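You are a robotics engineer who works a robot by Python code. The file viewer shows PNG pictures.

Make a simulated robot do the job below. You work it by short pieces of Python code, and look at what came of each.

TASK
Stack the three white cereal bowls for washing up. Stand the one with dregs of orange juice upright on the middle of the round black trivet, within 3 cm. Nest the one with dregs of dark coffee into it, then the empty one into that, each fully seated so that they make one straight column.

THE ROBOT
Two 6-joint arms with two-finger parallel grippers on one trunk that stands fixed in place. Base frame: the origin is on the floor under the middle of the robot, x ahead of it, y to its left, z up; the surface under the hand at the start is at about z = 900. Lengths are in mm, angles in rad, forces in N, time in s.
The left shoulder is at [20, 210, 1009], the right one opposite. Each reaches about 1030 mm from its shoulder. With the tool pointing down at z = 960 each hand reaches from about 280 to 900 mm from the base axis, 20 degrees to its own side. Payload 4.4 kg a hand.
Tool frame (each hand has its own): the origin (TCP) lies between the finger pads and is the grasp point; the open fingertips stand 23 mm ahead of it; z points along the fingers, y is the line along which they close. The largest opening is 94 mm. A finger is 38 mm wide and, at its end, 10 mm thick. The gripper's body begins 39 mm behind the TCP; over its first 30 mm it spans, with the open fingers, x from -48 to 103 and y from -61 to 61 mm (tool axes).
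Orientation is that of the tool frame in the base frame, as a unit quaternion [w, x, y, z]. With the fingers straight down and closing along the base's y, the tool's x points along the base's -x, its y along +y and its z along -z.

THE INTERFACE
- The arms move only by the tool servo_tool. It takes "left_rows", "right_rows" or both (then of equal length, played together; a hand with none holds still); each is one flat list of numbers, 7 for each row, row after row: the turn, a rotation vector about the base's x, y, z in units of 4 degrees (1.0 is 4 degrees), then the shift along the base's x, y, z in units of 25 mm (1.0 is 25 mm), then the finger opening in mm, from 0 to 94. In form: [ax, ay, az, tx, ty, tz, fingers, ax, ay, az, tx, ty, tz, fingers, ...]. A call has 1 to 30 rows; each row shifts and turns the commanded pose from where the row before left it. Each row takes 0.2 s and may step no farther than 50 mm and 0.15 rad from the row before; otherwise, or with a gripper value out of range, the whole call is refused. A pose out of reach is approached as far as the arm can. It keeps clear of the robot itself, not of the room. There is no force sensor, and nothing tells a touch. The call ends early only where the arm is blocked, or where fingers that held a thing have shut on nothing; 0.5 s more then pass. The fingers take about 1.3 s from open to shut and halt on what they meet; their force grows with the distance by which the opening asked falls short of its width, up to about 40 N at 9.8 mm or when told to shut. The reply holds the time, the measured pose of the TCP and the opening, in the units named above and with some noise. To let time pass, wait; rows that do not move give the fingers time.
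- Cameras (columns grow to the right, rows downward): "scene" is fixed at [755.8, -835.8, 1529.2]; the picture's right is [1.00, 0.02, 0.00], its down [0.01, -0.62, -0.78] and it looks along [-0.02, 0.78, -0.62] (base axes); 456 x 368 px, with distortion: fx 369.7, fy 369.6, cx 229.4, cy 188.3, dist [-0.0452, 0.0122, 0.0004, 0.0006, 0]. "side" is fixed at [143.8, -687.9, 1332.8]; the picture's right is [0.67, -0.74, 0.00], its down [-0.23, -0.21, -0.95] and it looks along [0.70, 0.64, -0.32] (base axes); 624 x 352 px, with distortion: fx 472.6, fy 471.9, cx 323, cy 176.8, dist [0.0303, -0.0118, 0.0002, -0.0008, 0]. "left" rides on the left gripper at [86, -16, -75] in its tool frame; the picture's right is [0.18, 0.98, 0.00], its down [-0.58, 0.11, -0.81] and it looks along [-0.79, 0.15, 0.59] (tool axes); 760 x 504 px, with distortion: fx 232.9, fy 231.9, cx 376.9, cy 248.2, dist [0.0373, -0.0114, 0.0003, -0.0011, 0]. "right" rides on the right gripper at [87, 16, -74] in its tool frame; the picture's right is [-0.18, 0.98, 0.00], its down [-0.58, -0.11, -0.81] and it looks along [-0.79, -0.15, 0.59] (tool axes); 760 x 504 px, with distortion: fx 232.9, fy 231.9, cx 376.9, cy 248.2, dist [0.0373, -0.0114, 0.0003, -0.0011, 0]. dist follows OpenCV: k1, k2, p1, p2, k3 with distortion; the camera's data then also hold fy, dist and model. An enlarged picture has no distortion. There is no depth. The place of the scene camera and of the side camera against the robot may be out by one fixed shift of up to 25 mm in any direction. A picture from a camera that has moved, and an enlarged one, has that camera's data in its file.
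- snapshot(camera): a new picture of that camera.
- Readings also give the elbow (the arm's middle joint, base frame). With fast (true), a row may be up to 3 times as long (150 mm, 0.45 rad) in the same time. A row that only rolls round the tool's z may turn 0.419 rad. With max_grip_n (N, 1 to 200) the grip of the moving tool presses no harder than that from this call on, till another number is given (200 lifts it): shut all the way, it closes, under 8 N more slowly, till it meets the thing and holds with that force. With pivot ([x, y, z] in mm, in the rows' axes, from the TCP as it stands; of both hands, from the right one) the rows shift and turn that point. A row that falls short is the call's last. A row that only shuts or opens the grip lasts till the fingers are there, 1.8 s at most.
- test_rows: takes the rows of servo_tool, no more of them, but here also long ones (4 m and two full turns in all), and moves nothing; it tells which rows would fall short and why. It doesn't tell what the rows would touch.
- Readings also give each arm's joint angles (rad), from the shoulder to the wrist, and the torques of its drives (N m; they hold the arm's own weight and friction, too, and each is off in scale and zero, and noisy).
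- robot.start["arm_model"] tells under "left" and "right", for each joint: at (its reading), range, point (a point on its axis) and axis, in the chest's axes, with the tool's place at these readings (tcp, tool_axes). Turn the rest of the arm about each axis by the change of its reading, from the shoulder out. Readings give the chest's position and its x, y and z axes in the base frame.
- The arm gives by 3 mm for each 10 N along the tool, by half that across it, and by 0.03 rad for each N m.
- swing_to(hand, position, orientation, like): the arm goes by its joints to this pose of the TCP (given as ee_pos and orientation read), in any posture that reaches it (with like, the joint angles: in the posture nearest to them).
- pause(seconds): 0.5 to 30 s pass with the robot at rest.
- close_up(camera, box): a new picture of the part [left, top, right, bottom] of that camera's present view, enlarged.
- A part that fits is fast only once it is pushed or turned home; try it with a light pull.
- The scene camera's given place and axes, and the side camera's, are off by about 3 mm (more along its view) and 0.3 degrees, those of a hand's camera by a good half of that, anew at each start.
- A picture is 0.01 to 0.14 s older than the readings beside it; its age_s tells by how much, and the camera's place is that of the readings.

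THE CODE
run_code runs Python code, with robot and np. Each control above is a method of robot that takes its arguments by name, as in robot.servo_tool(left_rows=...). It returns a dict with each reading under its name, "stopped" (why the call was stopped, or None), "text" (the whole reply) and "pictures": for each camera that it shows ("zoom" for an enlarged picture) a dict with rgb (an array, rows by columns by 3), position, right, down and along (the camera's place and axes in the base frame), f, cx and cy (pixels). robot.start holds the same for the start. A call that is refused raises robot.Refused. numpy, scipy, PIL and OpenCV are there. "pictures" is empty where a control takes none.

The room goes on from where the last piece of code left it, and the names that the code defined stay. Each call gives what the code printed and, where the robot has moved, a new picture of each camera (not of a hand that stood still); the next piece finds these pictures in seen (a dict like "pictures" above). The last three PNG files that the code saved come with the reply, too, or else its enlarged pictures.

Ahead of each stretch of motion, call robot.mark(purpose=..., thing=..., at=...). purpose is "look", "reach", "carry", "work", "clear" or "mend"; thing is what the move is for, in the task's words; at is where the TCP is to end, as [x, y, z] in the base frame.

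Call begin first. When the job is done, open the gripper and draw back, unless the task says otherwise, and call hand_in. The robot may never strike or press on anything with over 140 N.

Request:
begin()

```text
The code runs in /workdir/runs/start0.
time_s: 0.0
left_ee_pos: [624.7, 225.8, 1181.3]
left_orientation: [0.001, 0.065, 0.998, -0.001]
left_grip_width: 94.1
left_joint angles: [-0.279, 0.45, 0.0, 1.48, -0.346, 1.326, 0.253]
left_joint torques: [-8.86, -23.21, -0.95, -9.95, -1.2, 0.04, 0.22]
left_elbow: [250.2, 285.5, 1406.6]
right_ee_pos: [631.2, -386.4, 1224.9]
right_orientation: [0.0, 0.063, 0.998, -0.001]
right_grip_width: 94.0
right_joint angles: [-0.058, 0.431, 0.0, 1.253, -0.351, 1.484, 0.22]
right_joint torques: [-9.18, -24.08, -0.16, -11.17, -1.13, -0.11, -0.06]
right_elbow: [253.2, -336.8, 1393.2]
chest position: [-0.6, 0.8, 1008.4]
chest axes: [[1.0, 0.0, 0.0], [0.0, 1.0, 0.0], [0.0, 0.0, 1.0]]
at 0 s; pictures: scene, right, left, side
```

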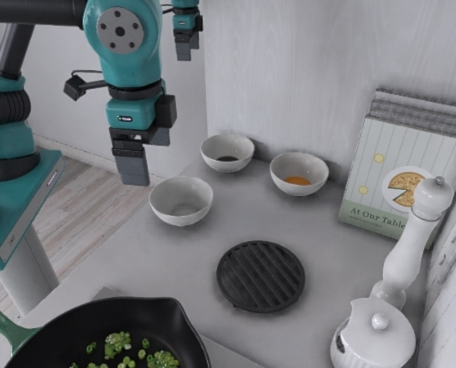

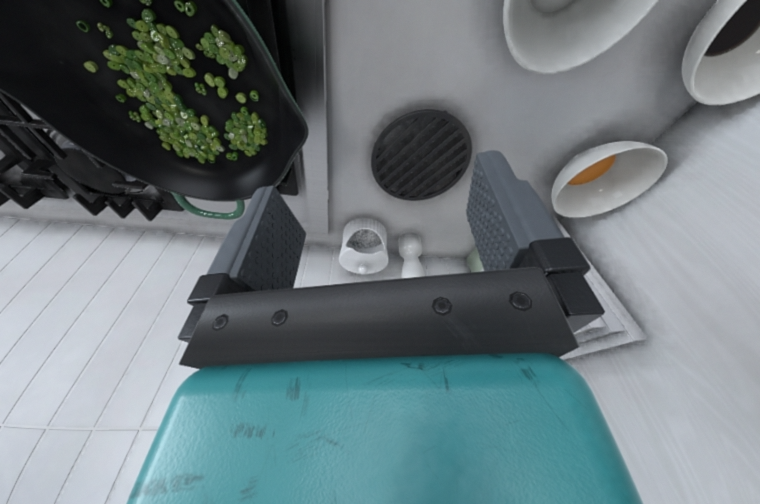

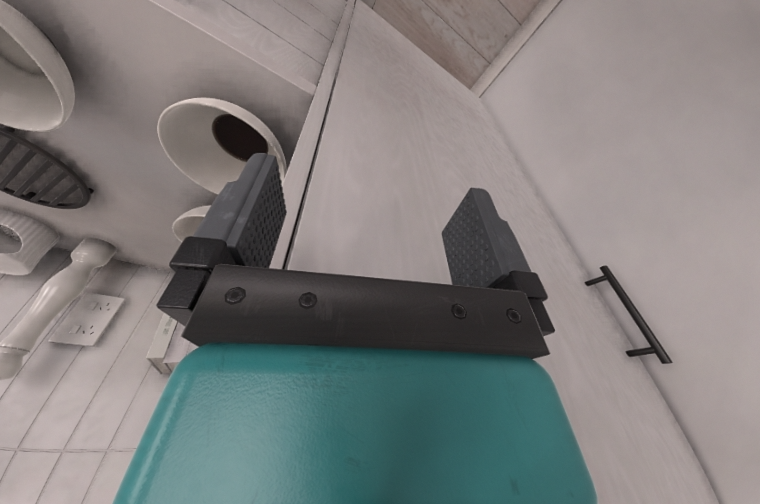

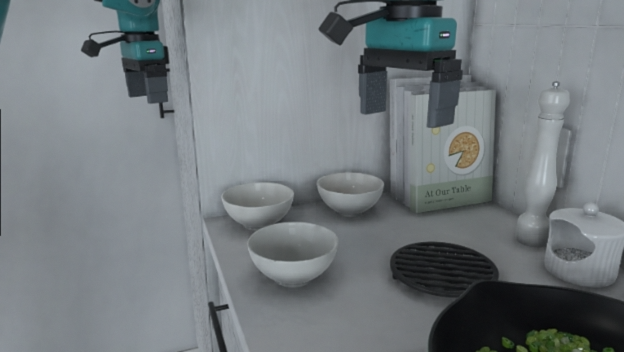

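```python
print(robot.start.keys())
for k,v in robot.start.items():
    if k!='pictures': print(k, v)
for k,p in robot.start['pictures'].items():
    print(k, {a:(b if a!='rgb' else b.shape) for a,b in p.items()})
z1=robot.close_up(camera='scene', box=[135,120,345,290])
z2=robot.close_up(camera='side', box=[205,155,405,300])
print(z1['text'])
print({a:(b if a!='rgb' else b.shape) for a,b in z1['pictures']['zoom'].items()})
```

```text
dict_keys(['stopped', 'text', 'time_s', 'left_ee_pos', 'left_orientation', 'left_grip_width', 'left_joint angles', 'left_joint torques', 'left_elbow', 'right_ee_pos', 'right_orientation', 'right_grip_width', 'right_joint angles', 'right_joint torques', 'right_elbow', 'chest position', 'chest axes', 'pictures', 'arm_model'])
stopped None
text time_s: 0.0
left_ee_pos: [624.7, 225.8, 1181.3]
left_orientation: [0.001, 0.065, 0.998, -0.001]
left_grip_width: 94.1
left_joint angles: [-0.279, 0.45, 0.0, 1.48, -0.346, 1.326, 0.253]
left_joint torques: [-8.86, -23.21, -0.95, -9.95, -1.2, 0.04, 0.22]
left_elbow: [250.2, 285.5, 1406.6]
right_ee_pos: [631.2, -386.4, 1224.9]
right_orientation: [0.0, 0.063, 0.998, -0.001]
right_grip_width: 94.0
right_joint angles: [-0.058, 0.431, 0.0, 1.253, -0.351, 1.484, 0.22]
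right_joint torques: [-9.18, -24.08, -0.16, -11.17, -1.13, -0.11, -0.06]
right_elbow: [253.2, -336.8, 1393.2]
chest position: [-0.6, 0.8, 1008.4]
chest axes: [[1.0, 0.0, 0.0], [0.0, 1.0, 0.0], [0.0, 0.0, 1.0]]
time_s 0.0
left_ee_pos [624.7, 225.8, 1181.3]
left_orientation [0.001, 0.065, 0.998, -0.001]
left_grip_width 94.1
left_joint angles [-0.279, 0.45, 0.0, 1.48, -0.346, 1.326, 0.253]
left_joint torques [-8.86, -23.21, -0.95, -9.95, -1.2, 0.04, 0.22]
left_elbow [250.2, 285.5, 1406.6]
right_ee_pos [631.2, -386.4, 1224.9]
right_orientation [0.0, 0.063, 0.998, -0.001]
right_grip_width 94.0
right_joint angles [-0.058, 0.431, 0.0, 1.253, -0.351, 1.484, 0.22]
right_joint torques [-9.18, -24.08, -0.16, -11.17, -1.13, -0.11, -0.06]
right_elbow [253.2, -336.8, 1393.2]
chest position [-0.6, 0.8, 1008.4]
chest axes [[1.0, 0.0, 0.0], [0.0, 1.0, 0.0], [0.0, 0.0, 1.0]]
arm_model {'left': {'at': [-0.27908, 0.4496, 0.0, 1.47986, -0.34523, 1.32558, 0.25342], 'range': [[-2.25147, 2.25147], [-1.46608, 2.05949], [0.0, 0.0], [0.03491, 2.56563], [-2.86234, 2.86234], [-2.00713, 2.00713], [-3.00197, 3.00197]], 'point': [[20.0, 148.4, -167.7], [20.0, 209.6, 0.0], [78.6, 237.2, 124.4], [250.9, 285.8, 401.5], [371.4, 252.2, 410.4], [624.5, 226.3, 349.5], [624.5, 226.2, 279.5]], 'axis': [[0.0, 0.3429, 0.9394], [0.2755, 0.903, -0.3296], [0.0, 0.0, 0.0], [0.2755, 0.903, -0.3296], [-0.9001, 0.3628, 0.2414], [0.3735, 0.9276, -0.0013], [-0.0008, 0.0017, 1.0]], 'slides': [False, False, False, False, False, False, False], 'tcp': [624.6, 226.0, 172.5], 'tool_axes': [[-0.9917, 0.129, -0.001], [0.129, 0.9916, -0.0016], [0.0008, -0.0017, -1.0]]}, 'right': {'at': [-0.05707, 0.43179, 0.0, 1.25315, -0.35064, 1.48336, 0.21904], 'range': [[-2.25147, 2.25147], [-1.46608, 2.05949], [0.0, 0.0], [0.03491, 2.56563],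 [-2.86234, 2.86234], [-2.00713, 2.00713], [-3.00197, 3.00197]], 'point': [[20.0, -148.4, -167.7], [20.0, -209.6, 0.0], [78.6, -250.2, 120.8], [252.5, -336.9, 387.4], [374.8, -339.6, 415.4], [631.1, -386.7, 393.3], [631.1, -386.7, 323.3]], 'axis': [[0.0, 0.3429, -0.9394], [-0.0571, 0.9378, 0.3423], [0.0, 0.0, 0.0], [-0.0571, 0.9378, 0.3423], [0.9919, 0.0924, -0.0875], [-0.0927, 0.9957, 0.0002], [-0.0003, 0.0002, -1.0]], 'slides': [False, False, False, False, False, False, False], 'tcp': [631.1, -386.7, 216.3], 'tool_axes': [[-0.9921, 0.1259, 0.0003], [0.1259, 0.992, 0.0002], [-0.0003, 0.0002, -1.0]]}}
scene {'position': array([ 755.8, -835.8, 1529.2]), 'right': array([0.9998, 0.0214, 0.    ]), 'down': array([ 0.0133, -0.6199, -0.7846]), 'along': array([-0.0168,  0.7844, -0.62  ]), 'f': 369.7, 'cx': 229.4, 'cy': 188.3, 'fy': 369.6, 'dist': array([-0.0452,  0.0122,  0.0004,  0.0006,  0.    ]), 'model': 'radial', 'age_s': 0.045, 'rgb': (368, 456, 3)}
right {'position': array([ 546.7, -360. , 1299.8]), 'right': array([0.3063, 0.9519, 0.    ]), 'down': array([ 0.5636, -0.1813,  0.8059]), 'along': array([ 0.7672, -0.2468, -0.592 ]), 'f': 232.9, 'cx': 376.9, 'cy': 248.2, 'fy': 231.9, 'dist': array([ 0.0373, -0.0114,  0.0003, -0.0011,  0.    ]), 'model': 'radial', 'age_s': 0.019, 'rgb': (504, 760, 3)}
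left {'position': array([ 536.6,  222.2, 1255.1]), 'right': array([-5.600e-02,  9.984e-01, -5.000e-04]), 'down': array([0.5909, 0.0335, 0.8061]), 'along': array([ 0.8048,  0.0449, -0.5918]), 'f': 232.9, 'cx': 376.9, 'cy': 248.2, 'fy': 231.9, 'dist': array([ 0.0373, -0.0114,  0.0003, -0.0011,  0.    ]), 'model': 'radial', 'age_s': 0.038, 'rgb': (504, 760, 3)}
side {'position': array([ 143.8, -687.9, 1332.8]), 'right': array([ 0.6732, -0.7395,  0.    ]), 'down': array([-0.235 , -0.2139, -0.9482]), 'along': array([ 0.7011,  0.6383, -0.3177]), 'f': 472.6, 'cx': 323.0, 'cy': 176.8, 'fy': 471.9, 'dist': array([ 0.0303, -0.0118,  0.0002, -0.0008,  0.    ]), 'model': 'radial', 'age_s': 0.023, 'rgb': (352, 624, 3)}
2.16 times; it has an f, cx and cy of its own
{'position': array([ 755.8, -835.8, 1529.2]), 'right': array([0.9998, 0.0214, 0.    ]), 'down': array([ 0.0133, -0.6199, -0.7846]), 'along': array([-0.0168,  0.7844, -0.62  ]), 'f': 797.2, 'cx': 204.9, 'cy': 149.8, 'age_s': 0.045, 'rgb': (373, 456, 3)}
at 0 s; pictures: 002_zoom.png, 003_zoom.png
```

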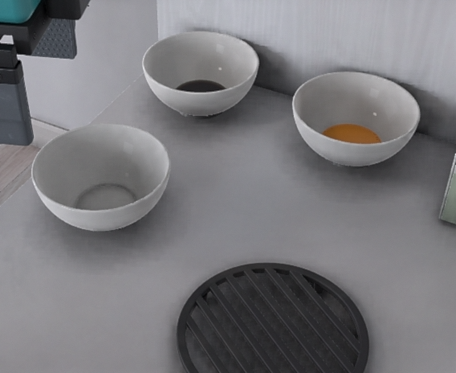

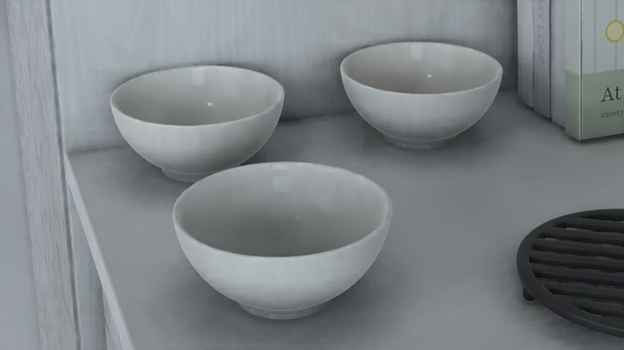

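```python
import cv2, pickle
from PIL import Image
Z={}
boxes={('scene','empty'):[140,163,224,237],('scene','coffee'):[190,120,266,186],('scene','juice'):[260,140,338,206],('scene','trivet'):[208,230,314,322],
('side','empty'):[235,212,355,295],('side','coffee'):[205,172,315,238],('side','juice'):[298,162,406,226],('side','trivet'):[380,225,510,305],
('right','trivet'):[355,100,490,210],('right','juice'):[535,125,680,230],('left','coffee'):[145,85,305,205]}
for k,b in boxes.items():
    Z[k]=robot.close_up(camera=k[0],box=b)['pictures']['zoom']
    print(k,Z[k]['rgb'].shape,Z[k]['f'])
def mosaic(ims,cols):
    h=max(i.shape[0] for i in ims); w=max(i.shape[1] for i in ims)
    rows=(len(ims)+cols-1)//cols
    M=np.zeros((rows*h,cols*w,3),np.uint8)
    for n,i in enumerate(ims):
        M[(n//cols)*h:(n//cols)*h+i.shape[0],(n%cols)*w:(n%cols)*w+i.shape[1]]=i
    return M
Image.fromarray(mosaic([Z[k]['rgb'] for k in boxes if k[0]=='scene'],2)).save('m1.png')
Image.fromarray(mosaic([Z[k]['rgb'] for k in boxes if k[0]=='side'],2)).save('m2.png')
Image.fromarray(mosaic([Z[k]['rgb'] for k in boxes if k[0] in('left','right')],2)).save('m3.png')
```

```text
('scene', 'empty') (373, 456, 3) 1855.4
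('scene', 'coffee') (373, 456, 3) 2080.6
('scene', 'juice') (373, 456, 3) 2077.9
('scene', 'trivet') (373, 456, 3) 1481.3
('side', 'empty') (350, 624, 3) 1995.4
('side', 'coffee') (350, 624, 3) 2506.6
('side', 'juice') (350, 624, 3) 2583.0
('side', 'trivet') (350, 624, 3) 2068.4
('right', 'trivet') (505, 760, 3) 1080.2
('right', 'juice') (505, 760, 3) 1135.0
('left', 'coffee') (505, 760, 3) 989.5
at 0 s; pictures: m1.png, m2.png, m3.png
```

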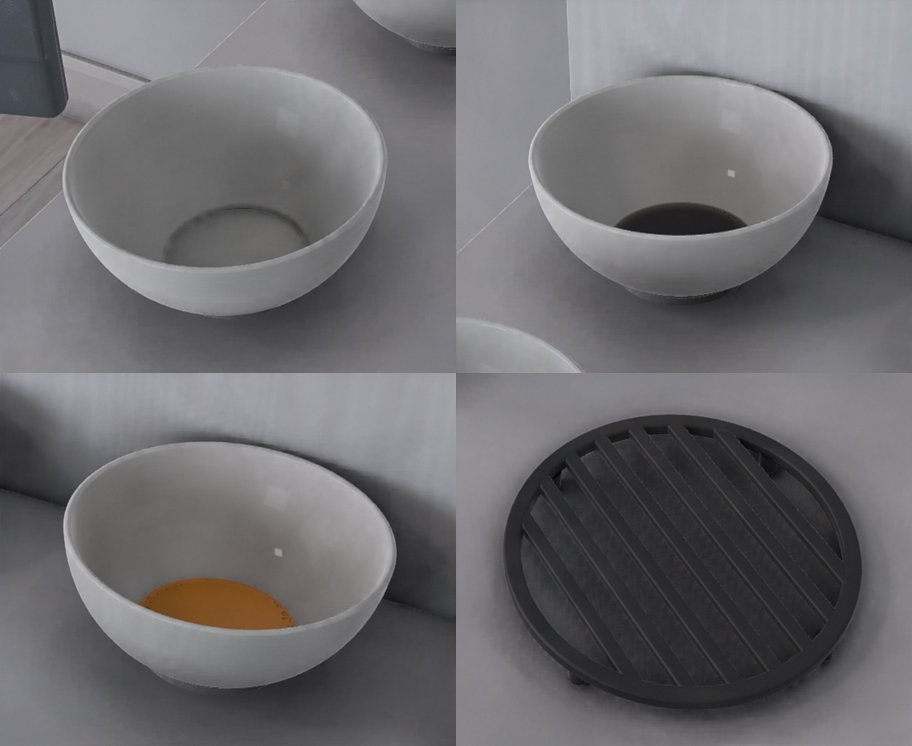

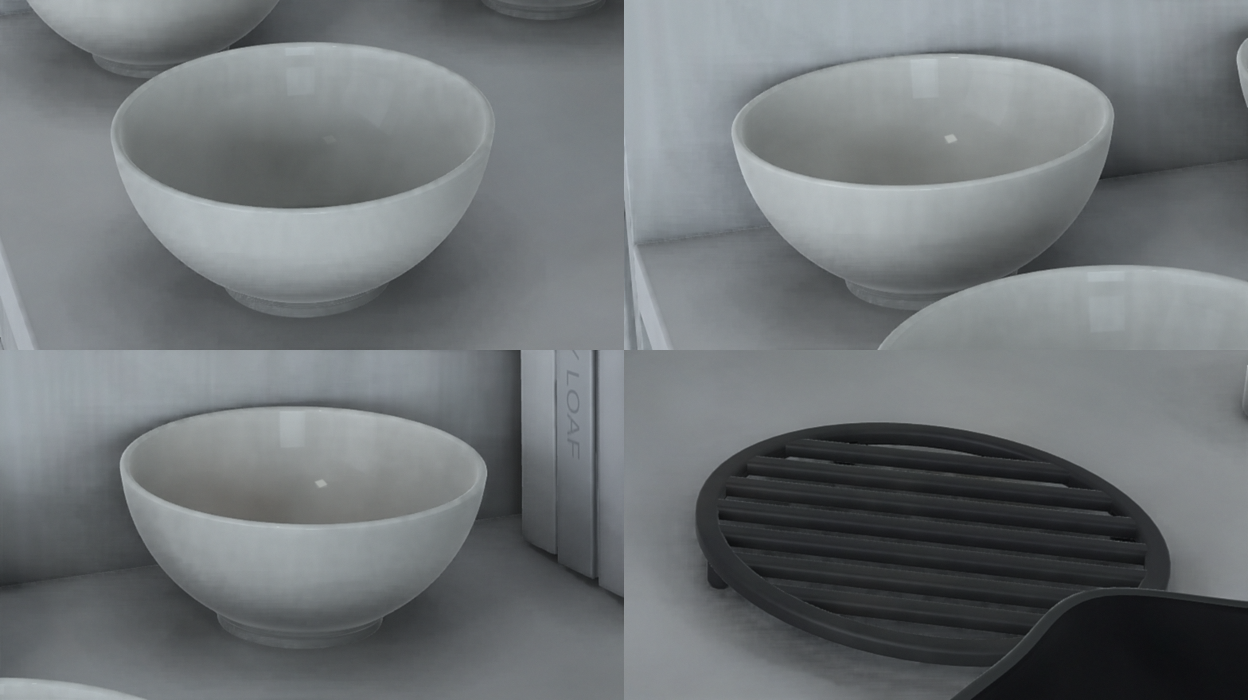

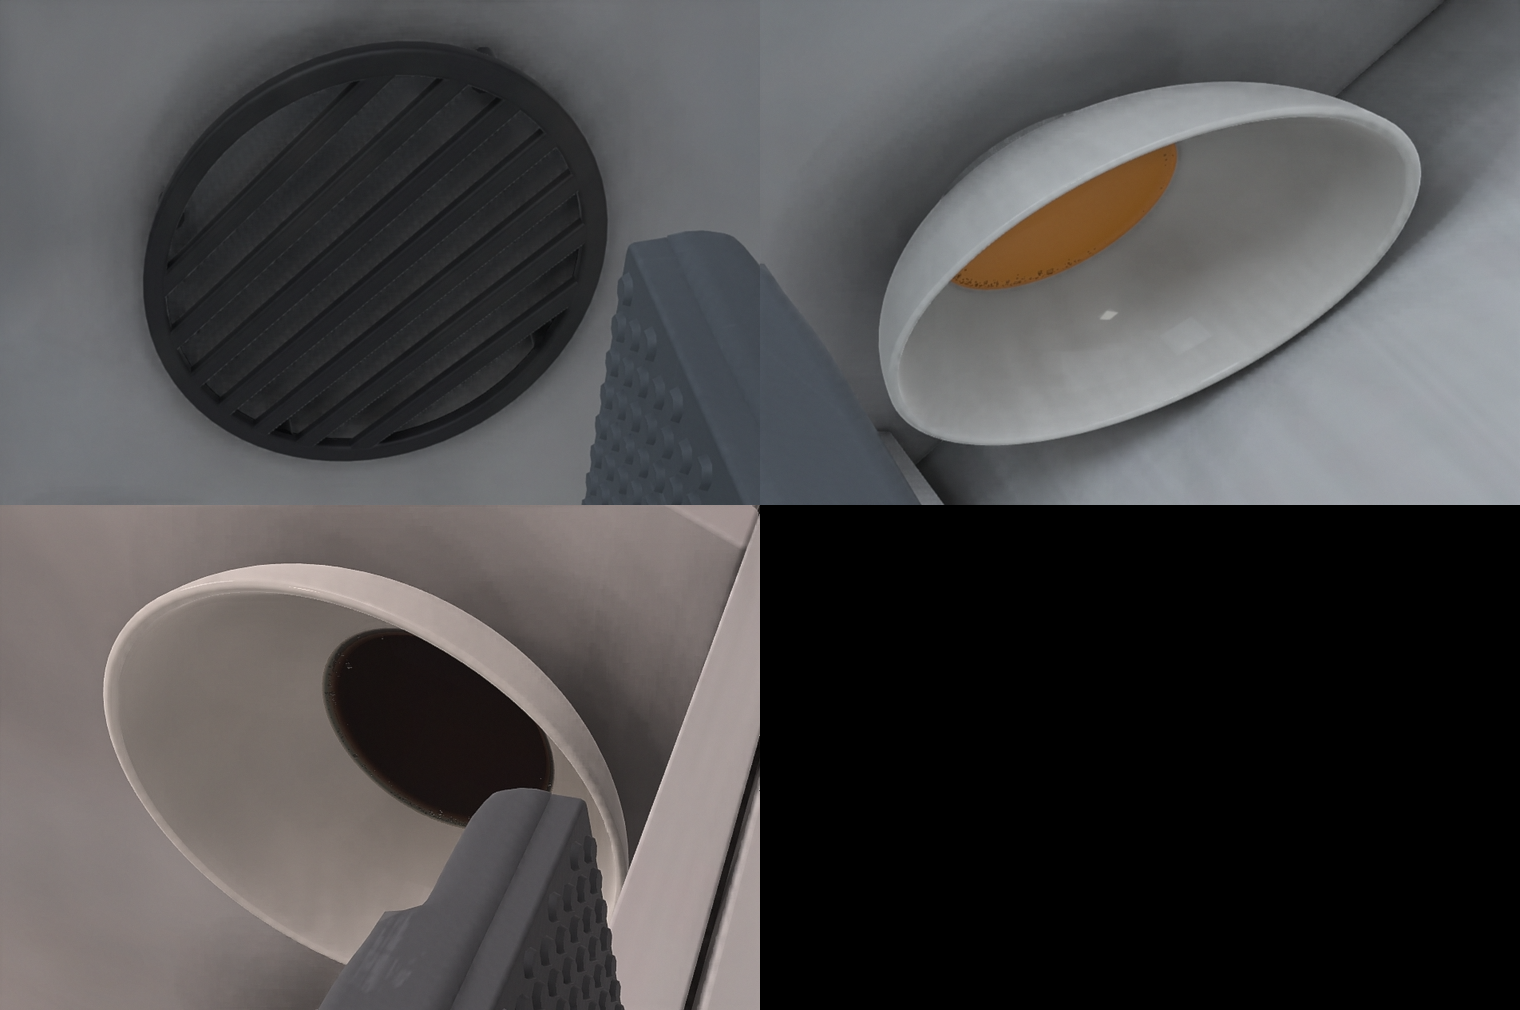

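```python
from scipy.optimize import least_squares
from scipy.spatial.transform import Rotation as Rot
from scipy import ndimage as ndi
def proj(c,P,shift=np.zeros(3)):
    P=np.atleast_2d(P)-(np.array(c['position'])+shift)
    x=P@np.array(c['right']);y=P@np.array(c['down']);z=P@np.array(c['along'])
    x=x/z;y=y/z
    if 'dist' in c and c['dist'] is not None:
        k1,k2,p1,p2,k3=c['dist'];r2=x*x+y*y
        f=1+k1*r2+k2*r2*r2+k3*r2**3
        x,y=x*f+2*p1*x*y+p2*(r2+2*x*x), y*f+p1*(r2+2*y*y)+2*p2*x*y
    return np.stack([c['cx']+c['f']*x,c['cy']+c.get('fy',c['f'])*y],1)
def rays(c,uv):
    uv=np.atleast_2d(np.array(uv,float))
    K=np.array([[c['f'],0,c['cx']],[0,c.get('fy',c['f']),c['cy']],[0,0,1]])
    d=np.array(c['dist']) if 'dist' in c else np.zeros(5)
    xy=cv2.undistortPointsIter(uv.reshape(-1,1,2),K,d,None,None,(cv2.TERM_CRITERIA_COUNT|cv2.TERM_CRITERIA_EPS,50,1e-9)).reshape(-1,2)
    D=xy[:,:1]*np.array(c['right'])+xy[:,1:]*np.array(c['down'])+np.array(c['along'])
    return D/np.linalg.norm(D,axis=1,keepdims=True)
def onz(c,uv,z,shift=np.zeros(3)):
    D=rays(c,uv);o=np.array(c['position'])+shift
    return o+D*((z-o[2])/D[:,2])[:,None]
pts={
('scene','empty'):[(63,180),(80,131),(130,90),(180,72),(235,66),(300,73),(355,101),(387,158),(365,210),(300,253),(205,270),(130,257),(80,222)],
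('scene','coffee'):[(529-456,160),(550-456,118),(600-456,88),(680-456,75),(760-456,88),(812-456,120),(833-456,158),(800-456,208),(750-456,229),(680-456,238),(600-456,226),(548-456,198)],
('scene','juice'):[(64,522-373),(85,482-373),(140,451-373),(205,442-373),(280,452-373),(350,485-373),(396,550-373),(370,600-373),(320,624-373),(250,632-373),(170,618-373),(100,584-373)],
('side','empty'):[(111,133),(135,92),(200,58),(300,42),(400,53),(470,85),(494,125),(460,168),(390,198),(290,211),(200,201),(135,170)],
('side','coffee'):[(732-624,130),(760-624,94),(830-624,66),(930-624,54),(1030-624,62),(1095-624,86),(1114-624,113),(1080-624,152),(1000-624,178),(900-624,187),(810-624,179),(750-624,156)],
('side','juice'):[(120,467-350),(145,435-350),(210,414-350),(300,406-350),(400,417-350),(465,442-350),(487,470-350),(455,502-350),(390,520-350),(305,526-350),(220,519-350),(150,497-350)],
('right','juice'):[(893-760,385),(915-760,325),(960-760,262),(1050-760,195),(1150-760,145),(1250-760,115),(1330-760,108),(1390-760,123),(1421-760,175),(1395-760,245),(1320-760,320),(1220-760,381),(1100-760,427),(990-760,445),(920-760,431)],
('left','coffee'):[(104,690-505),(120,630-505),(170,592-505),(250,581-505),(330,590-505),(420,625-505),(520,698-505),(590,785-505),(130,775-505),(200,865-505),(270,922-505),(340,962-505)],
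('scene','trivet'):[(503-456,550-373),(525-456,485-373),(590-456,432-373),(670-456,415-373),(760-456,435-373),(835-456,492-373),(862-456,565-373),(835-456,638-373),(770-456,685-373),(690-456,699-373),(600-456,678-373),(530-456,620-373)],
('side','trivet'):[(696-624,513-350),(720-624,466-350),(790-624,433-350),(880-624,422-350),(980-624,435-350),(1080-624,466-350),(1150-624,518-350),(1170-624,560-350),(720-624,565-350),(800-624,618-350),(900-624,648-350),(980-624,656-350)],
('right','trivet'):[(144,285),(165,205),(230,120),(320,65),(400,50),(500,66),(575,125),(607,220),(580,320),(500,405),(420,447),(335,461),(240,440),(170,372)],
}
objs=['empty','coffee','juice','trivet']
def unpack(x):
    d={o:x[2*i:2*i+2] for i,o in enumerate(objs)}
    return d,x[8],x[9],x[10],x[11],x[12:15],x[15:18]
def res(x,common=False):
    d,zb,rb,zt,rt,s1,s2=unpack(x)
    out=[]
    for (cam,o),p in pts.items():
        s={'scene':s1,'side':s2}.get(cam,np.zeros(3))
        z,r=(zt,rt) if o=='trivet' else (zb,rb)
        P=onz(Z[(cam,o)],p,z,s)
        out+=list(np.linalg.norm(P[:,:2]-d[o],axis=1)-r)
    out+=list(s1/15)+list(s2/15)+list((s1-s2)/(4 if common else 100))
    return np.array(out)
x0=np.array([630,-150,730,70,920,-30,820,-290,960,75,915,85,0,0,0,0,0,0.])
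for cm in (False,True):
    r=least_squares(res,x0,args=(cm,)); print(np.round(r.x,1), np.std(r.fun))
```

```text
[ 634.2 -180.1  737.2   32.6  924.7  -65.1  814.2 -362.   970.6   74.7
  917.7   90.1    5.5  -11.1  -10.1   -3.2   -8.6  -11.9] 0.9041937007499158
[ 634.3 -180.   737.2   32.5  924.6  -65.1  814.1 -362.   970.7   74.6
  918.    90.     5.4  -10.5  -10.4   -2.6   -8.1  -12.1] 0.9226808972089701
at 0 s; pictures: none, as the robot has not moved
```

```python
X=r.x.copy(); C,zb,rb,zt,rt,s1,s2=unpack(X)
SH={'scene':s1,'side':s2,'left':np.zeros(3),'right':np.zeros(3)}
def circ(c,z,r,n=120):
    t=np.linspace(0,2*np.pi,n);return np.stack([c[0]+r*np.cos(t),c[1]+r*np.sin(t),np.full(n,z)],1)
def draw(im,uv,col=(255,0,0),sc=1,dots=False):
    uv=(np.array(uv)+0.5)*sc-0.5
    if dots:
        for p in uv:
            if np.all(np.abs(p)<5000): cv2.circle(im,(int(round(p[0])),int(round(p[1]))),1,col,-1)
    else:
        cv2.polylines(im,[np.round(np.clip(uv,-3000,3000)*16).astype(np.int32)],False,col,1,cv2.LINE_AA,4)
ims=[]
for cam in ['scene','side','right','left']:
    c=robot.start['pictures'][cam]; sc=2
    im=cv2.resize(c['rgb'],None,fx=sc,fy=sc,interpolation=cv2.INTER_CUBIC)
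    for o in objs:
        z,rr=(zt,rt) if o=='trivet' else (zb,rb)
        draw(im,proj(c,circ(C[o],z,rr,60),SH[cam]),sc=sc,dots=True)
        if o!='trivet': draw(im,proj(c,circ(C[o],900,33,30),SH[cam]),(0,255,0),sc=sc,dots=True)
    ims.append(im)
Image.fromarray(mosaic(ims[:2],1)).save('m1.png');Image.fromarray(ims[2]).save('m2.png');Image.fromarray(ims[3]).save('m3.png')
```

```text
at 0 s; pictures: m1.png, m2.png, m3.png
```

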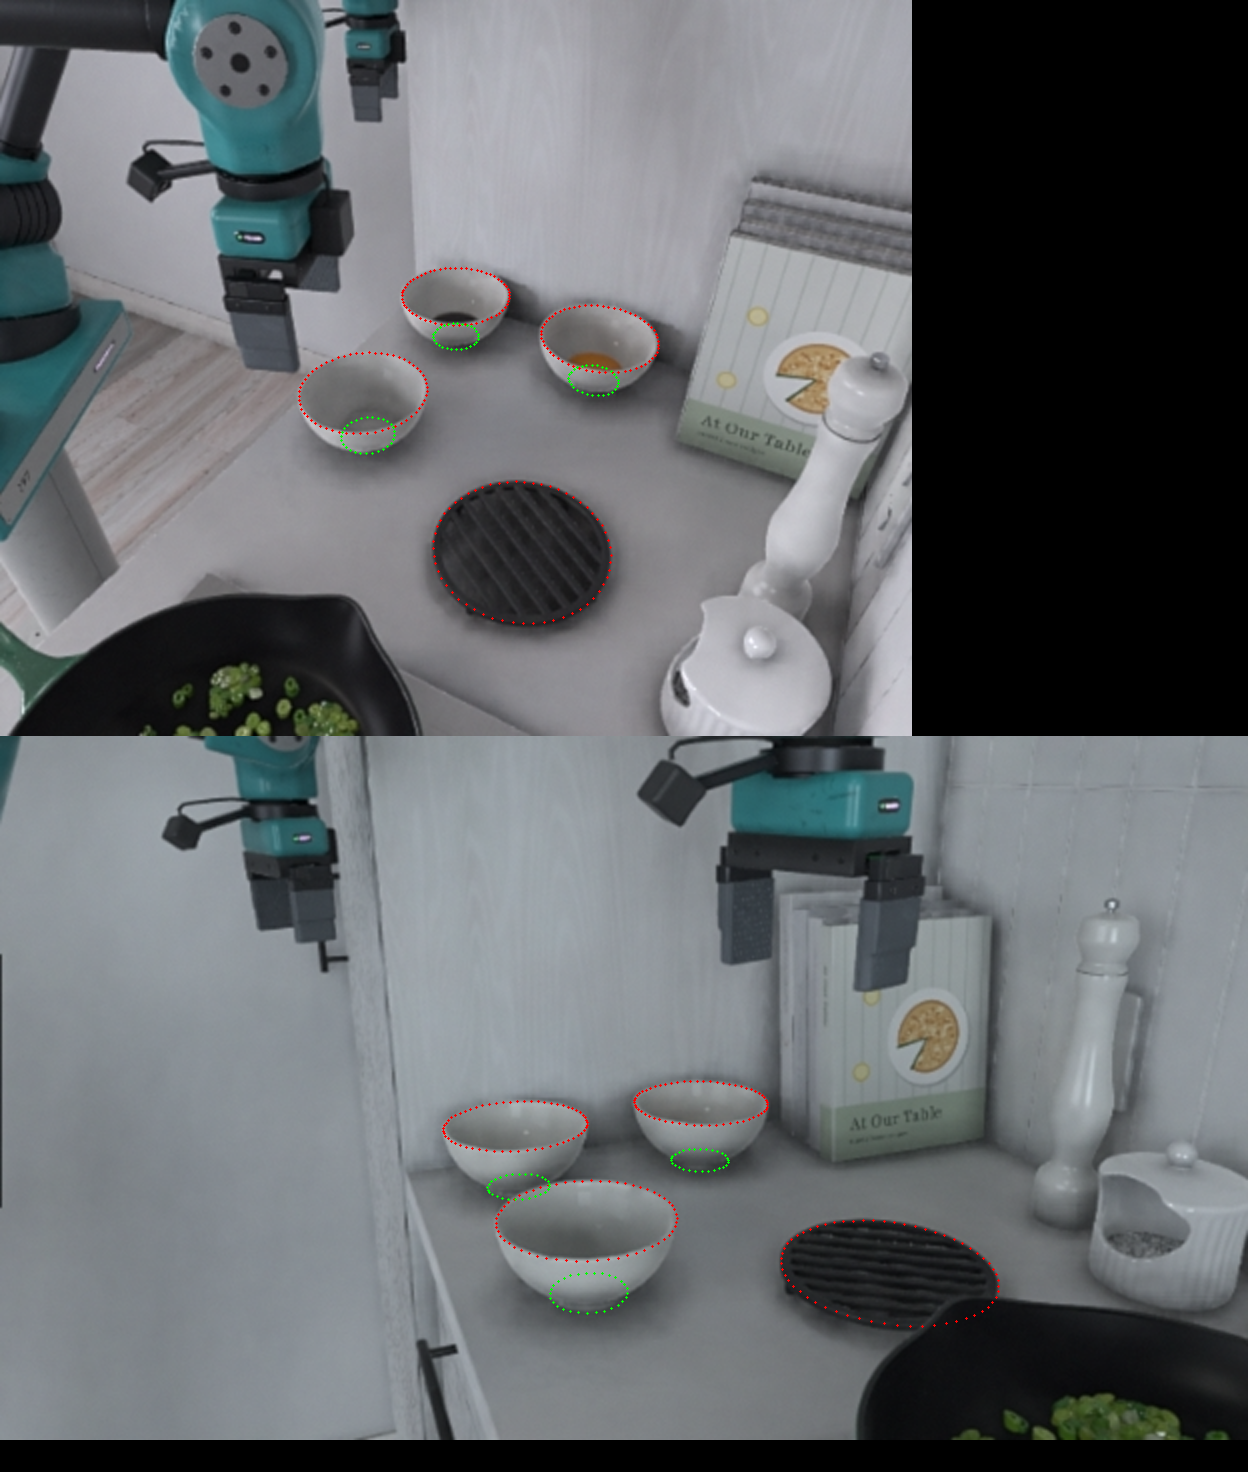

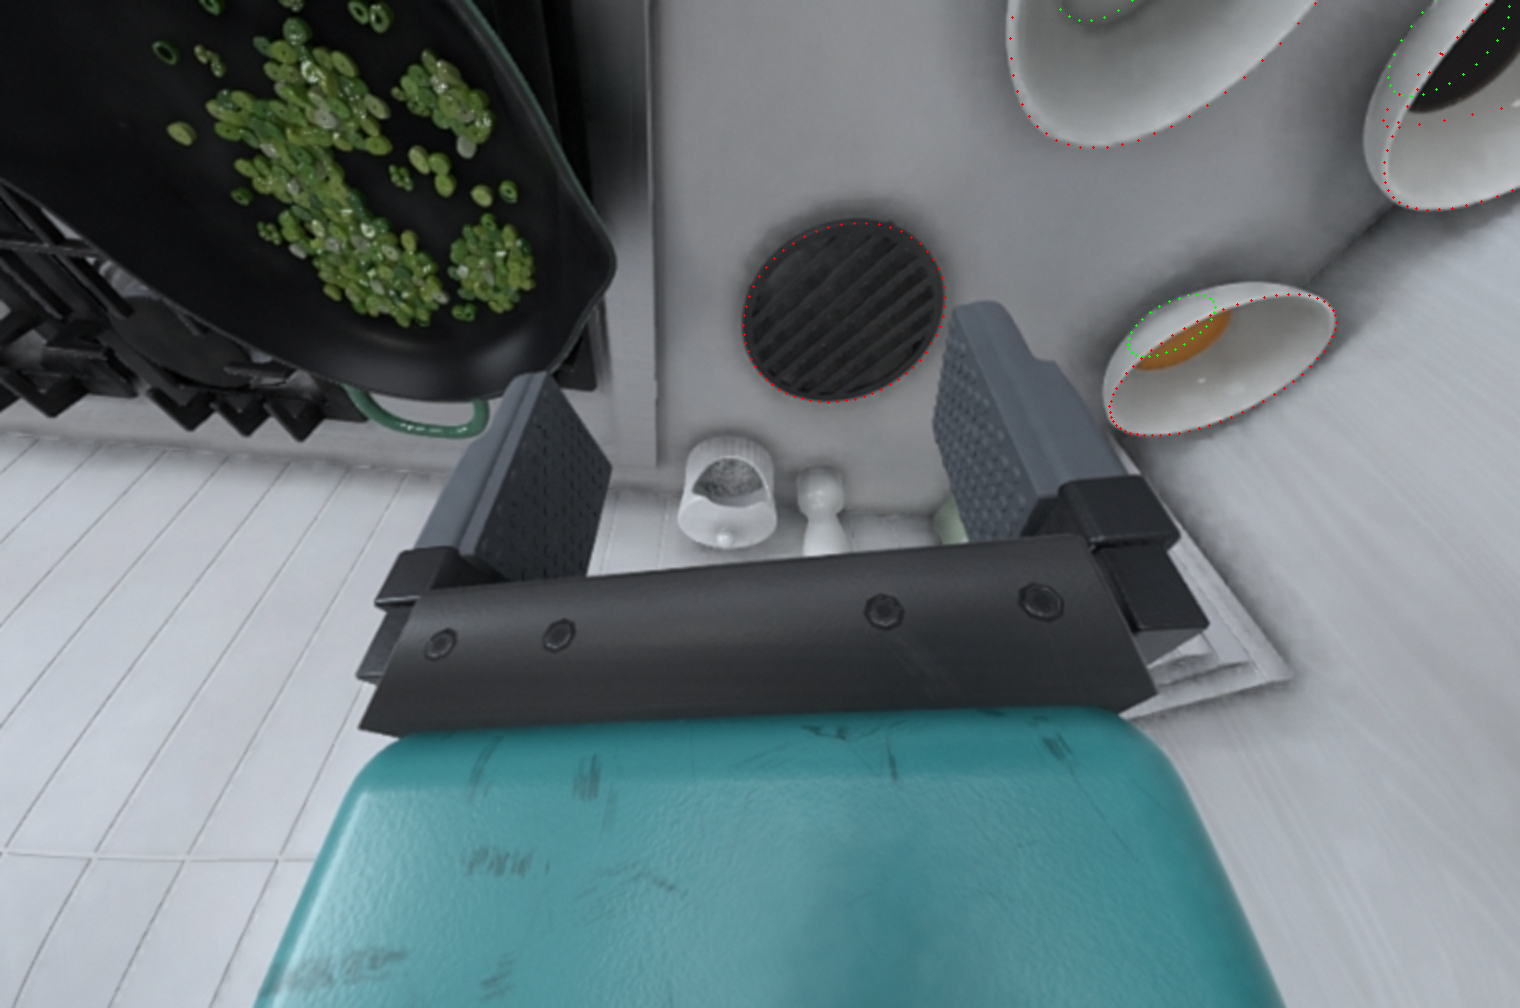

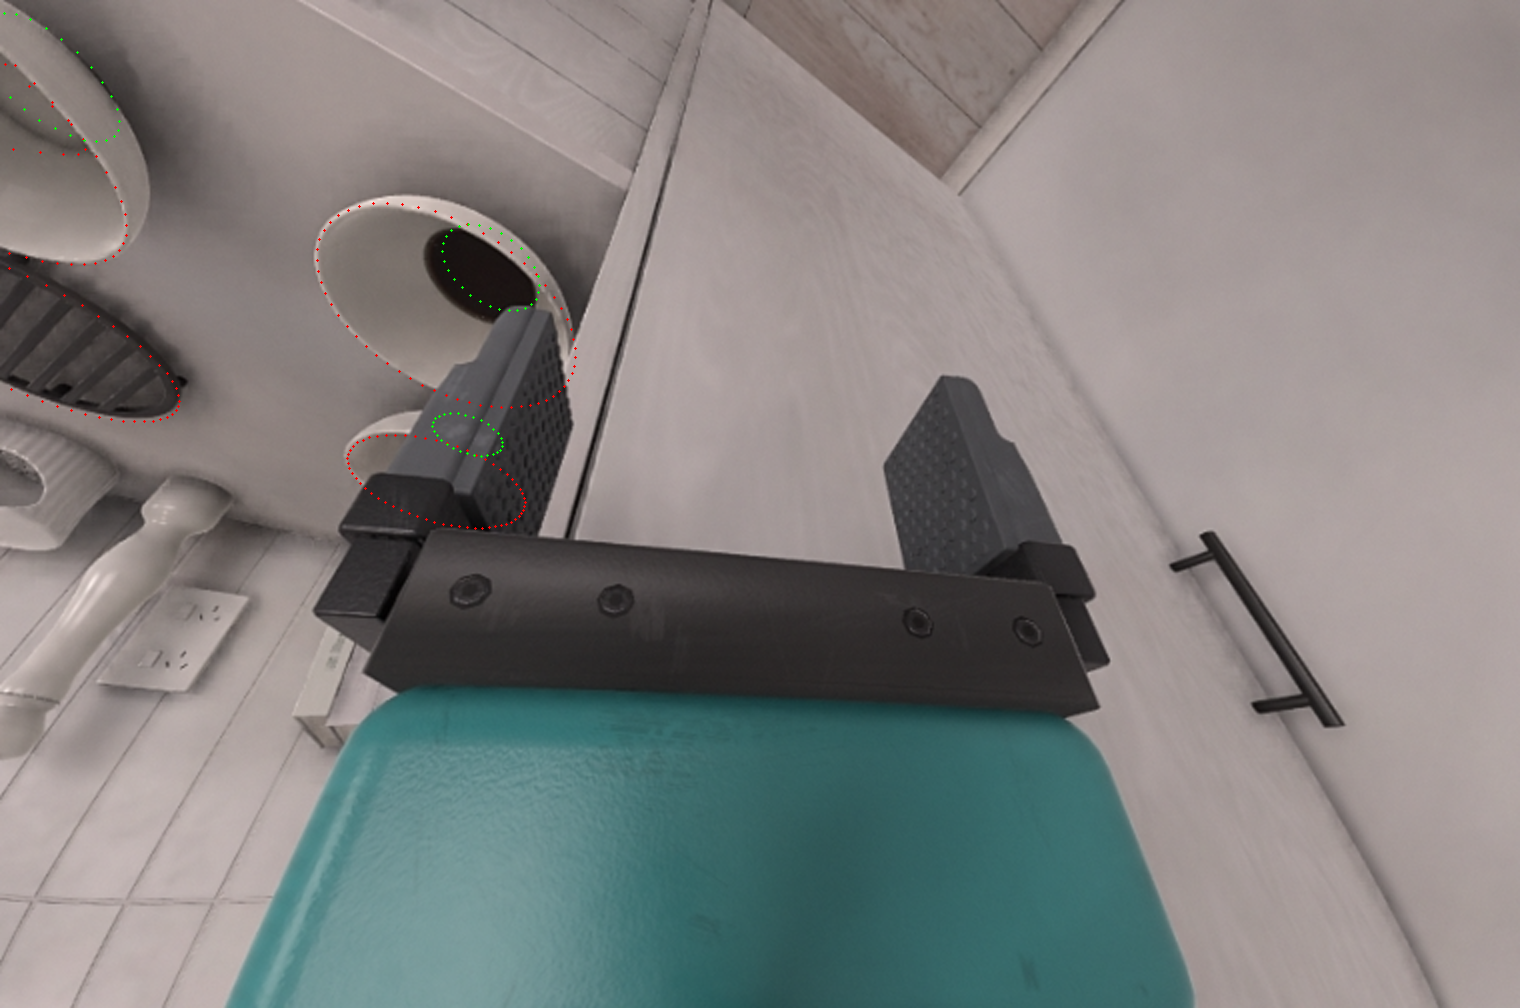

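```python
S=robot.start['pictures']
def tri(obs):
    A=np.zeros((3,3));b=np.zeros(3)
    for c,uv,s in obs:
        d=rays(c,uv)[0];o=np.array(c['position'])+s
        M=np.eye(3)-np.outer(d,d);A+=M;b+=M@o
    return np.linalg.solve(A,b)
np.set_printoptions(suppress=True,precision=1)
print('wall base side',onz(Z[('side','coffee')],[(636-624,244),(740-624,229),(1120-624,177),(1240-624,161)],900,s2))
print('wall base side2',onz(Z[('side','juice')],[(5,586-350),(130,568-350),(515,515-350)],900,s2))
print('wall base scene',onz(Z[('scene','coffee')],[(825-456,218),(905-456,241)],900,s1))
print('counter edge scene',onz(S['scene'],[(195,160),(120,222),(30,315)],900,s1))
print('counter edge left',onz(S['left'],[(313,95),(150,0)],900))
print('book base',onz(S['scene'],[(338,221),(425,248)],900,s1), onz(S['side'],[(416,212),(492,202),(392,196)],900,s2))
print('book top',tri([(S['scene'],(365,117),s1),(S['side'],(414,93),s2)]))
print('mill top',tri([(S['scene'],(439.5,180),s1),(S['side'],(555.5,84),s2)]))
print('salt top',tri([(S['scene'],(380,320),s1),(S['side'],(590.5,208),s2)]))
print('pan spout',tri([(S['scene'],(174,298),s1),(S['side'],(483,282),s2),(S['right'],(307,130),0*s1)]))
# profile: silhouette rays -> for each z the distance from the axis
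sil={('side','empty'):[(113,155),(122,185),(140,218),(165,248),(195,272),(225,288),(492,150),(482,185),(462,220),(435,250),(405,274),(388,283)],
('side','juice'):[(124,495-350),(135,530-350),(155,563-350),(180,590-350),(215,612-350),(483,500-350),(470,535-350),(448,568-350),(420,596-350),(385,616-350)]}
import matplotlib; matplotlib.use('Agg'); import matplotlib.pyplot as plt
fig,ax=plt.subplots(figsize=(8,8))
zs=np.linspace(895,975,81)
for k,p in sil.items():
    for q in p:
        rr=[np.linalg.norm(onz(Z[k],q,z,s2)[0,:2]-C[k[1]]) for z in zs]
        ax.plot(rr,zs,'r' if k[1]=='empty' else 'b',lw=.5)
ax.set_xlim(0,85);ax.set_aspect('equal');ax.grid();fig.savefig('m1.png')
for k,p in {('side','empty'):[(228,293),(250,310),(305,318),(360,309),(385,291)],('side','juice'):[(219,626-350),(245,642-350),(300,649-350),(355,642-350),(381,626-350)]}.items():
    for z in (897,900,903): 
        print(k,z,np.linalg.norm(onz(Z[k],p,z,s2)[:,:2]-C[k[1]],axis=1))
```

```text
wall base side [[677.5 151.3 900. ]
 [716.5 132.2 900. ]
 [866.6  54.8 900. ]
 [917.   28.4 900. ]]
wall base side2 [[ 869.    53.9  900. ]
 [ 921.2   28.2  900. ]
 [1091.7  -59.1  900. ]]
wall base scene [[812.4  81.9 900. ]
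 [853.8  61.1 900. ]]
counter edge scene [[ 638.6   70.9  900. ]
 [ 481.4 -201.2  900. ]
 [ 372.6 -460.9  900. ]]
counter edge left [[675.2 143.9 900. ]
 [597.2  -9.3 900. ]]
book base [[1011.6 -186.2  900. ]
 [1191.8 -271.9  900. ]] [[1025.  -179.3  900. ]
 [1202.3 -280.9  900. ]
 [1073.7  -80.   900. ]]
book top [1025.1 -155.9 1167.4]
mill top [1049.3 -427.6 1208.5]
salt top [ 982.1 -531.3 1020.3]
pan spout [ 663.2 -490.  1005.8]
Traceback (most recent call last):
  File "code5", line 22, in <module>
    import matplotlib; matplotlib.use('Agg'); import matplotlib.pyplot as plt
    ^^^^^^^^^^^^^^^^^
ModuleNotFoundError: No module named 'matplotlib'
at 0 s; pictures: none, as the robot has not moved
```

```python
zs=np.arange(905,972,4.)
for k,p in sil.items():
    RR=np.array([[np.linalg.norm(onz(Z[k],q,z,s2)[0,:2]-C[k[1]]) for z in zs] for q in p])
    h=len(p)//2
    print(k); print(np.stack([zs,RR[:h].min(0),RR[h:].min(0)]))
for k,p in {('side','empty'):[(228,293),(250,310),(305,318),(360,309),(385,291)],('side','juice'):[(219,626-350),(245,642-350),(300,649-350),(355,642-350),(381,626-350)]}.items():
    for z in (897,900,903): 
        print(k,z,np.linalg.norm(onz(Z[k],p,z,s2)[:,:2]-C[k[1]],axis=1))
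# liquid surfaces
for k,p in {('left','coffee'):[(323,685-505),(335,650-505),(385,628-505),(345,750-505),(400,804-505),(460,827-505),(553,770-505)],('right','juice'):[(955-760,283),(1000-760,289),(1070-760,268),(1140-760,222),(1175-760,175),(1177-760,150)],('scene','juice'):[(143,605-373),(170,583-373),(210,578-373),(260,590-373),(297,624-373)],('scene','empty'):[(166,255),(190,220),(240,208),(290,220),(308,243)]}.items():
    for z in (908,912,916,920,924): 
        print(k,z,np.linalg.norm(onz(Z[k],p,z,SH[k[0]])[:,:2]-C[k[1]],axis=1))
a=robot.close_up(camera='scene',box=[50,30,200,195])
a=robot.close_up(camera='side',box=[300,0,500,135])
a=robot.close_up(camera='left',box=[150,95,210,155])
```

```text
('side', 'empty')
[[905.  909.  913.  917.  921.  925.  929.  933.  937.  941.  945.  949.
  953.  957.  961.  965.  969. ]
 [ 35.8  38.8  42.6  47.1  52.   55.8  59.8  62.4  65.7  67.5  69.5  72.1
   72.7  74.   75.   75.2  76.3]
 [ 35.3  38.4  42.4  47.   51.9  56.   59.1  62.7  65.1  67.6  70.4  71.2
   72.8  74.2  74.3  75.2  76.9]]
('side', 'juice')
[[905.  909.  913.  917.  921.  925.  929.  933.  937.  941.  945.  949.
  953.  957.  961.  965.  969. ]
 [ 35.2  37.3  41.7  47.6  52.9  57.   60.7  62.8  66.3  68.5  69.3  71.7
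   73.7  73.1  74.1  76.6  80.7]
 [ 36.4  38.4  42.7  48.4  53.7  57.9  61.9  63.6  66.9  70.1  70.5  72.5
   75.9  74.8  75.3  77.4  81. ]]
('side', 'empty') 897 [32.5 29.5 25.8 29.1 32. ]
('side', 'empty') 900 [33.4 32.7 30.7 32.6 33.3]
('side', 'empty') 903 [35.  36.2 35.5 36.5 35.4]
('side', 'juice') 897 [33.3 27.6 22.8 27.5 35. ]
('side', 'juice') 900 [33.9 32.3 29.8 31.6 34.8]
('side', 'juice') 903 [36.  37.7 36.7 36.6 35.9]
('left', 'coffee') 908 [42.2 39.3 34.9 45.6 47.  44.3 33.8]
('left', 'coffee') 912 [40.4 38.8 36.2 42.4 43.3 40.9 34.5]
('left', 'coffee') 916 [38.8 38.5 37.7 39.3 39.6 37.6 35.4]
('left', 'coffee') 920 [37.5 38.5 39.3 36.3 35.8 34.3 36.5]
('left', 'coffee') 924 [36.5 38.8 41.2 33.4 32.1 31.2 37.9]
('right', 'juice') 908 [42.7 47.3 49.5 48.9 45.4 41.8]
('right', 'juice') 912 [40.6 43.1 44.2 43.8 41.7 39.4]
('right', 'juice') 916 [38.9 39.2 38.9 38.8 38.4 37.6]
('right', 'juice') 920 [37.9 35.6 33.6 34.  35.6 36.4]
('right', 'juice') 924 [37.6 32.5 28.4 29.3 33.3 35.9]
('scene', 'juice') 908 [40.9 47.7 49.6 48.6 43.5]
('scene', 'juice') 912 [38.4 43.  44.1 43.5 40.9]
('scene', 'juice') 916 [36.5 38.5 38.6 38.5 38.9]
('scene', 'juice') 920 [35.3 34.4 33.2 33.7 37.5]
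('scene', 'juice') 924 [35.  30.6 27.7 29.1 36.9]
('scene', 'empty') 908 [34.3 38.8 38.4 38.1 36.6]
('scene', 'empty') 912 [33.2 34.8 33.8 35.1 35.9]
('scene', 'empty') 916 [32.7 31.1 29.1 32.5 35.7]
('scene', 'empty') 920 [32.8 27.6 24.5 30.4 36.1]
('scene', 'empty') 924 [33.5 24.5 19.9 28.9 37.1]
at 0 s; pictures: 015_zoom.png, 016_zoom.png, 017_zoom.png
```

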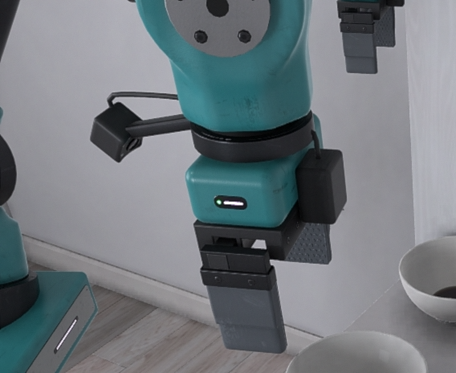

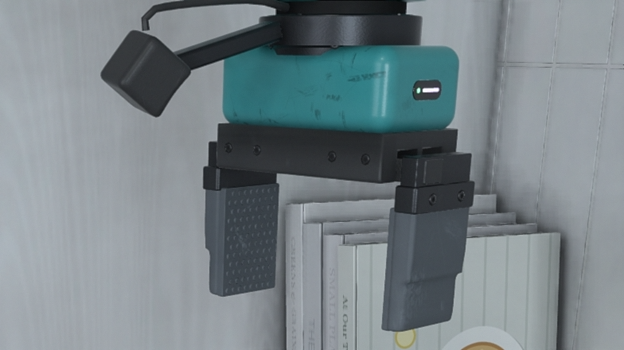

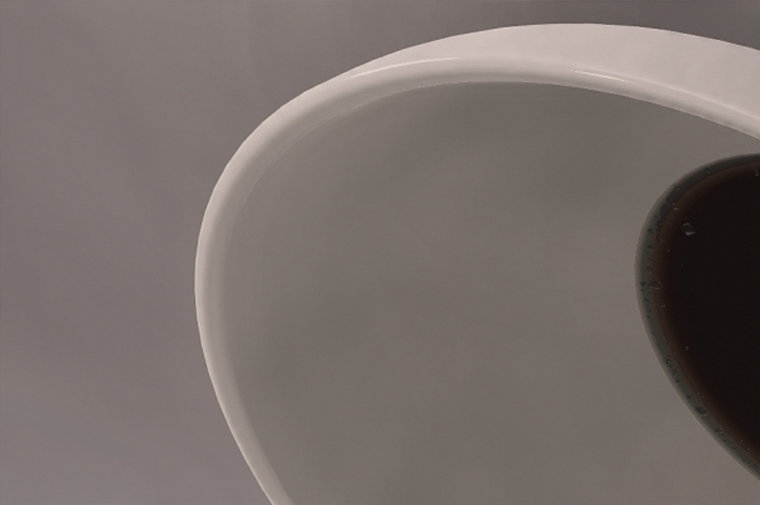

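```python
zl=a['pictures']['zoom']
for q in [(195,280),(207,280),(215,280),(228,280),(480,57),(480,70),(480,82)]:
    print(q,np.linalg.norm(onz(zl,q,970.5)[0,:2]-C['coffee']))
A1=robot.close_up(camera='side',box=[240,222,344,280])['pictures']['zoom']
A2=robot.close_up(camera='side',box=[240,238,344,296])['pictures']['zoom']
A3=robot.close_up(camera='right',box=[495,0,620,84])['pictures']['zoom']
def enh(im,sc=2):
    g=im.astype(float);lo,hi=np.percentile(g,1),np.percentile(g,99.7)
    g=np.clip((g-lo)/(hi-lo),0,1)*255
    return cv2.resize(g.astype(np.uint8),None,fx=sc,fy=sc,interpolation=cv2.INTER_CUBIC)
Image.fromarray(enh(A1['rgb'])).save('m1.png');Image.fromarray(enh(A2['rgb'])).save('m2.png');Image.fromarray(enh(A3['rgb'])).save('m3.png')
```

```text
(195, 280) 75.218919613396
(207, 280) 73.84195619798474
(215, 280) 72.93210051277316
(228, 280) 71.46816641116372
(480, 57) 74.08712713616498
(480, 70) 72.53429283842027
(480, 82) 71.10064926065263
at 0 s; pictures: m1.png, m2.png, m3.png
```

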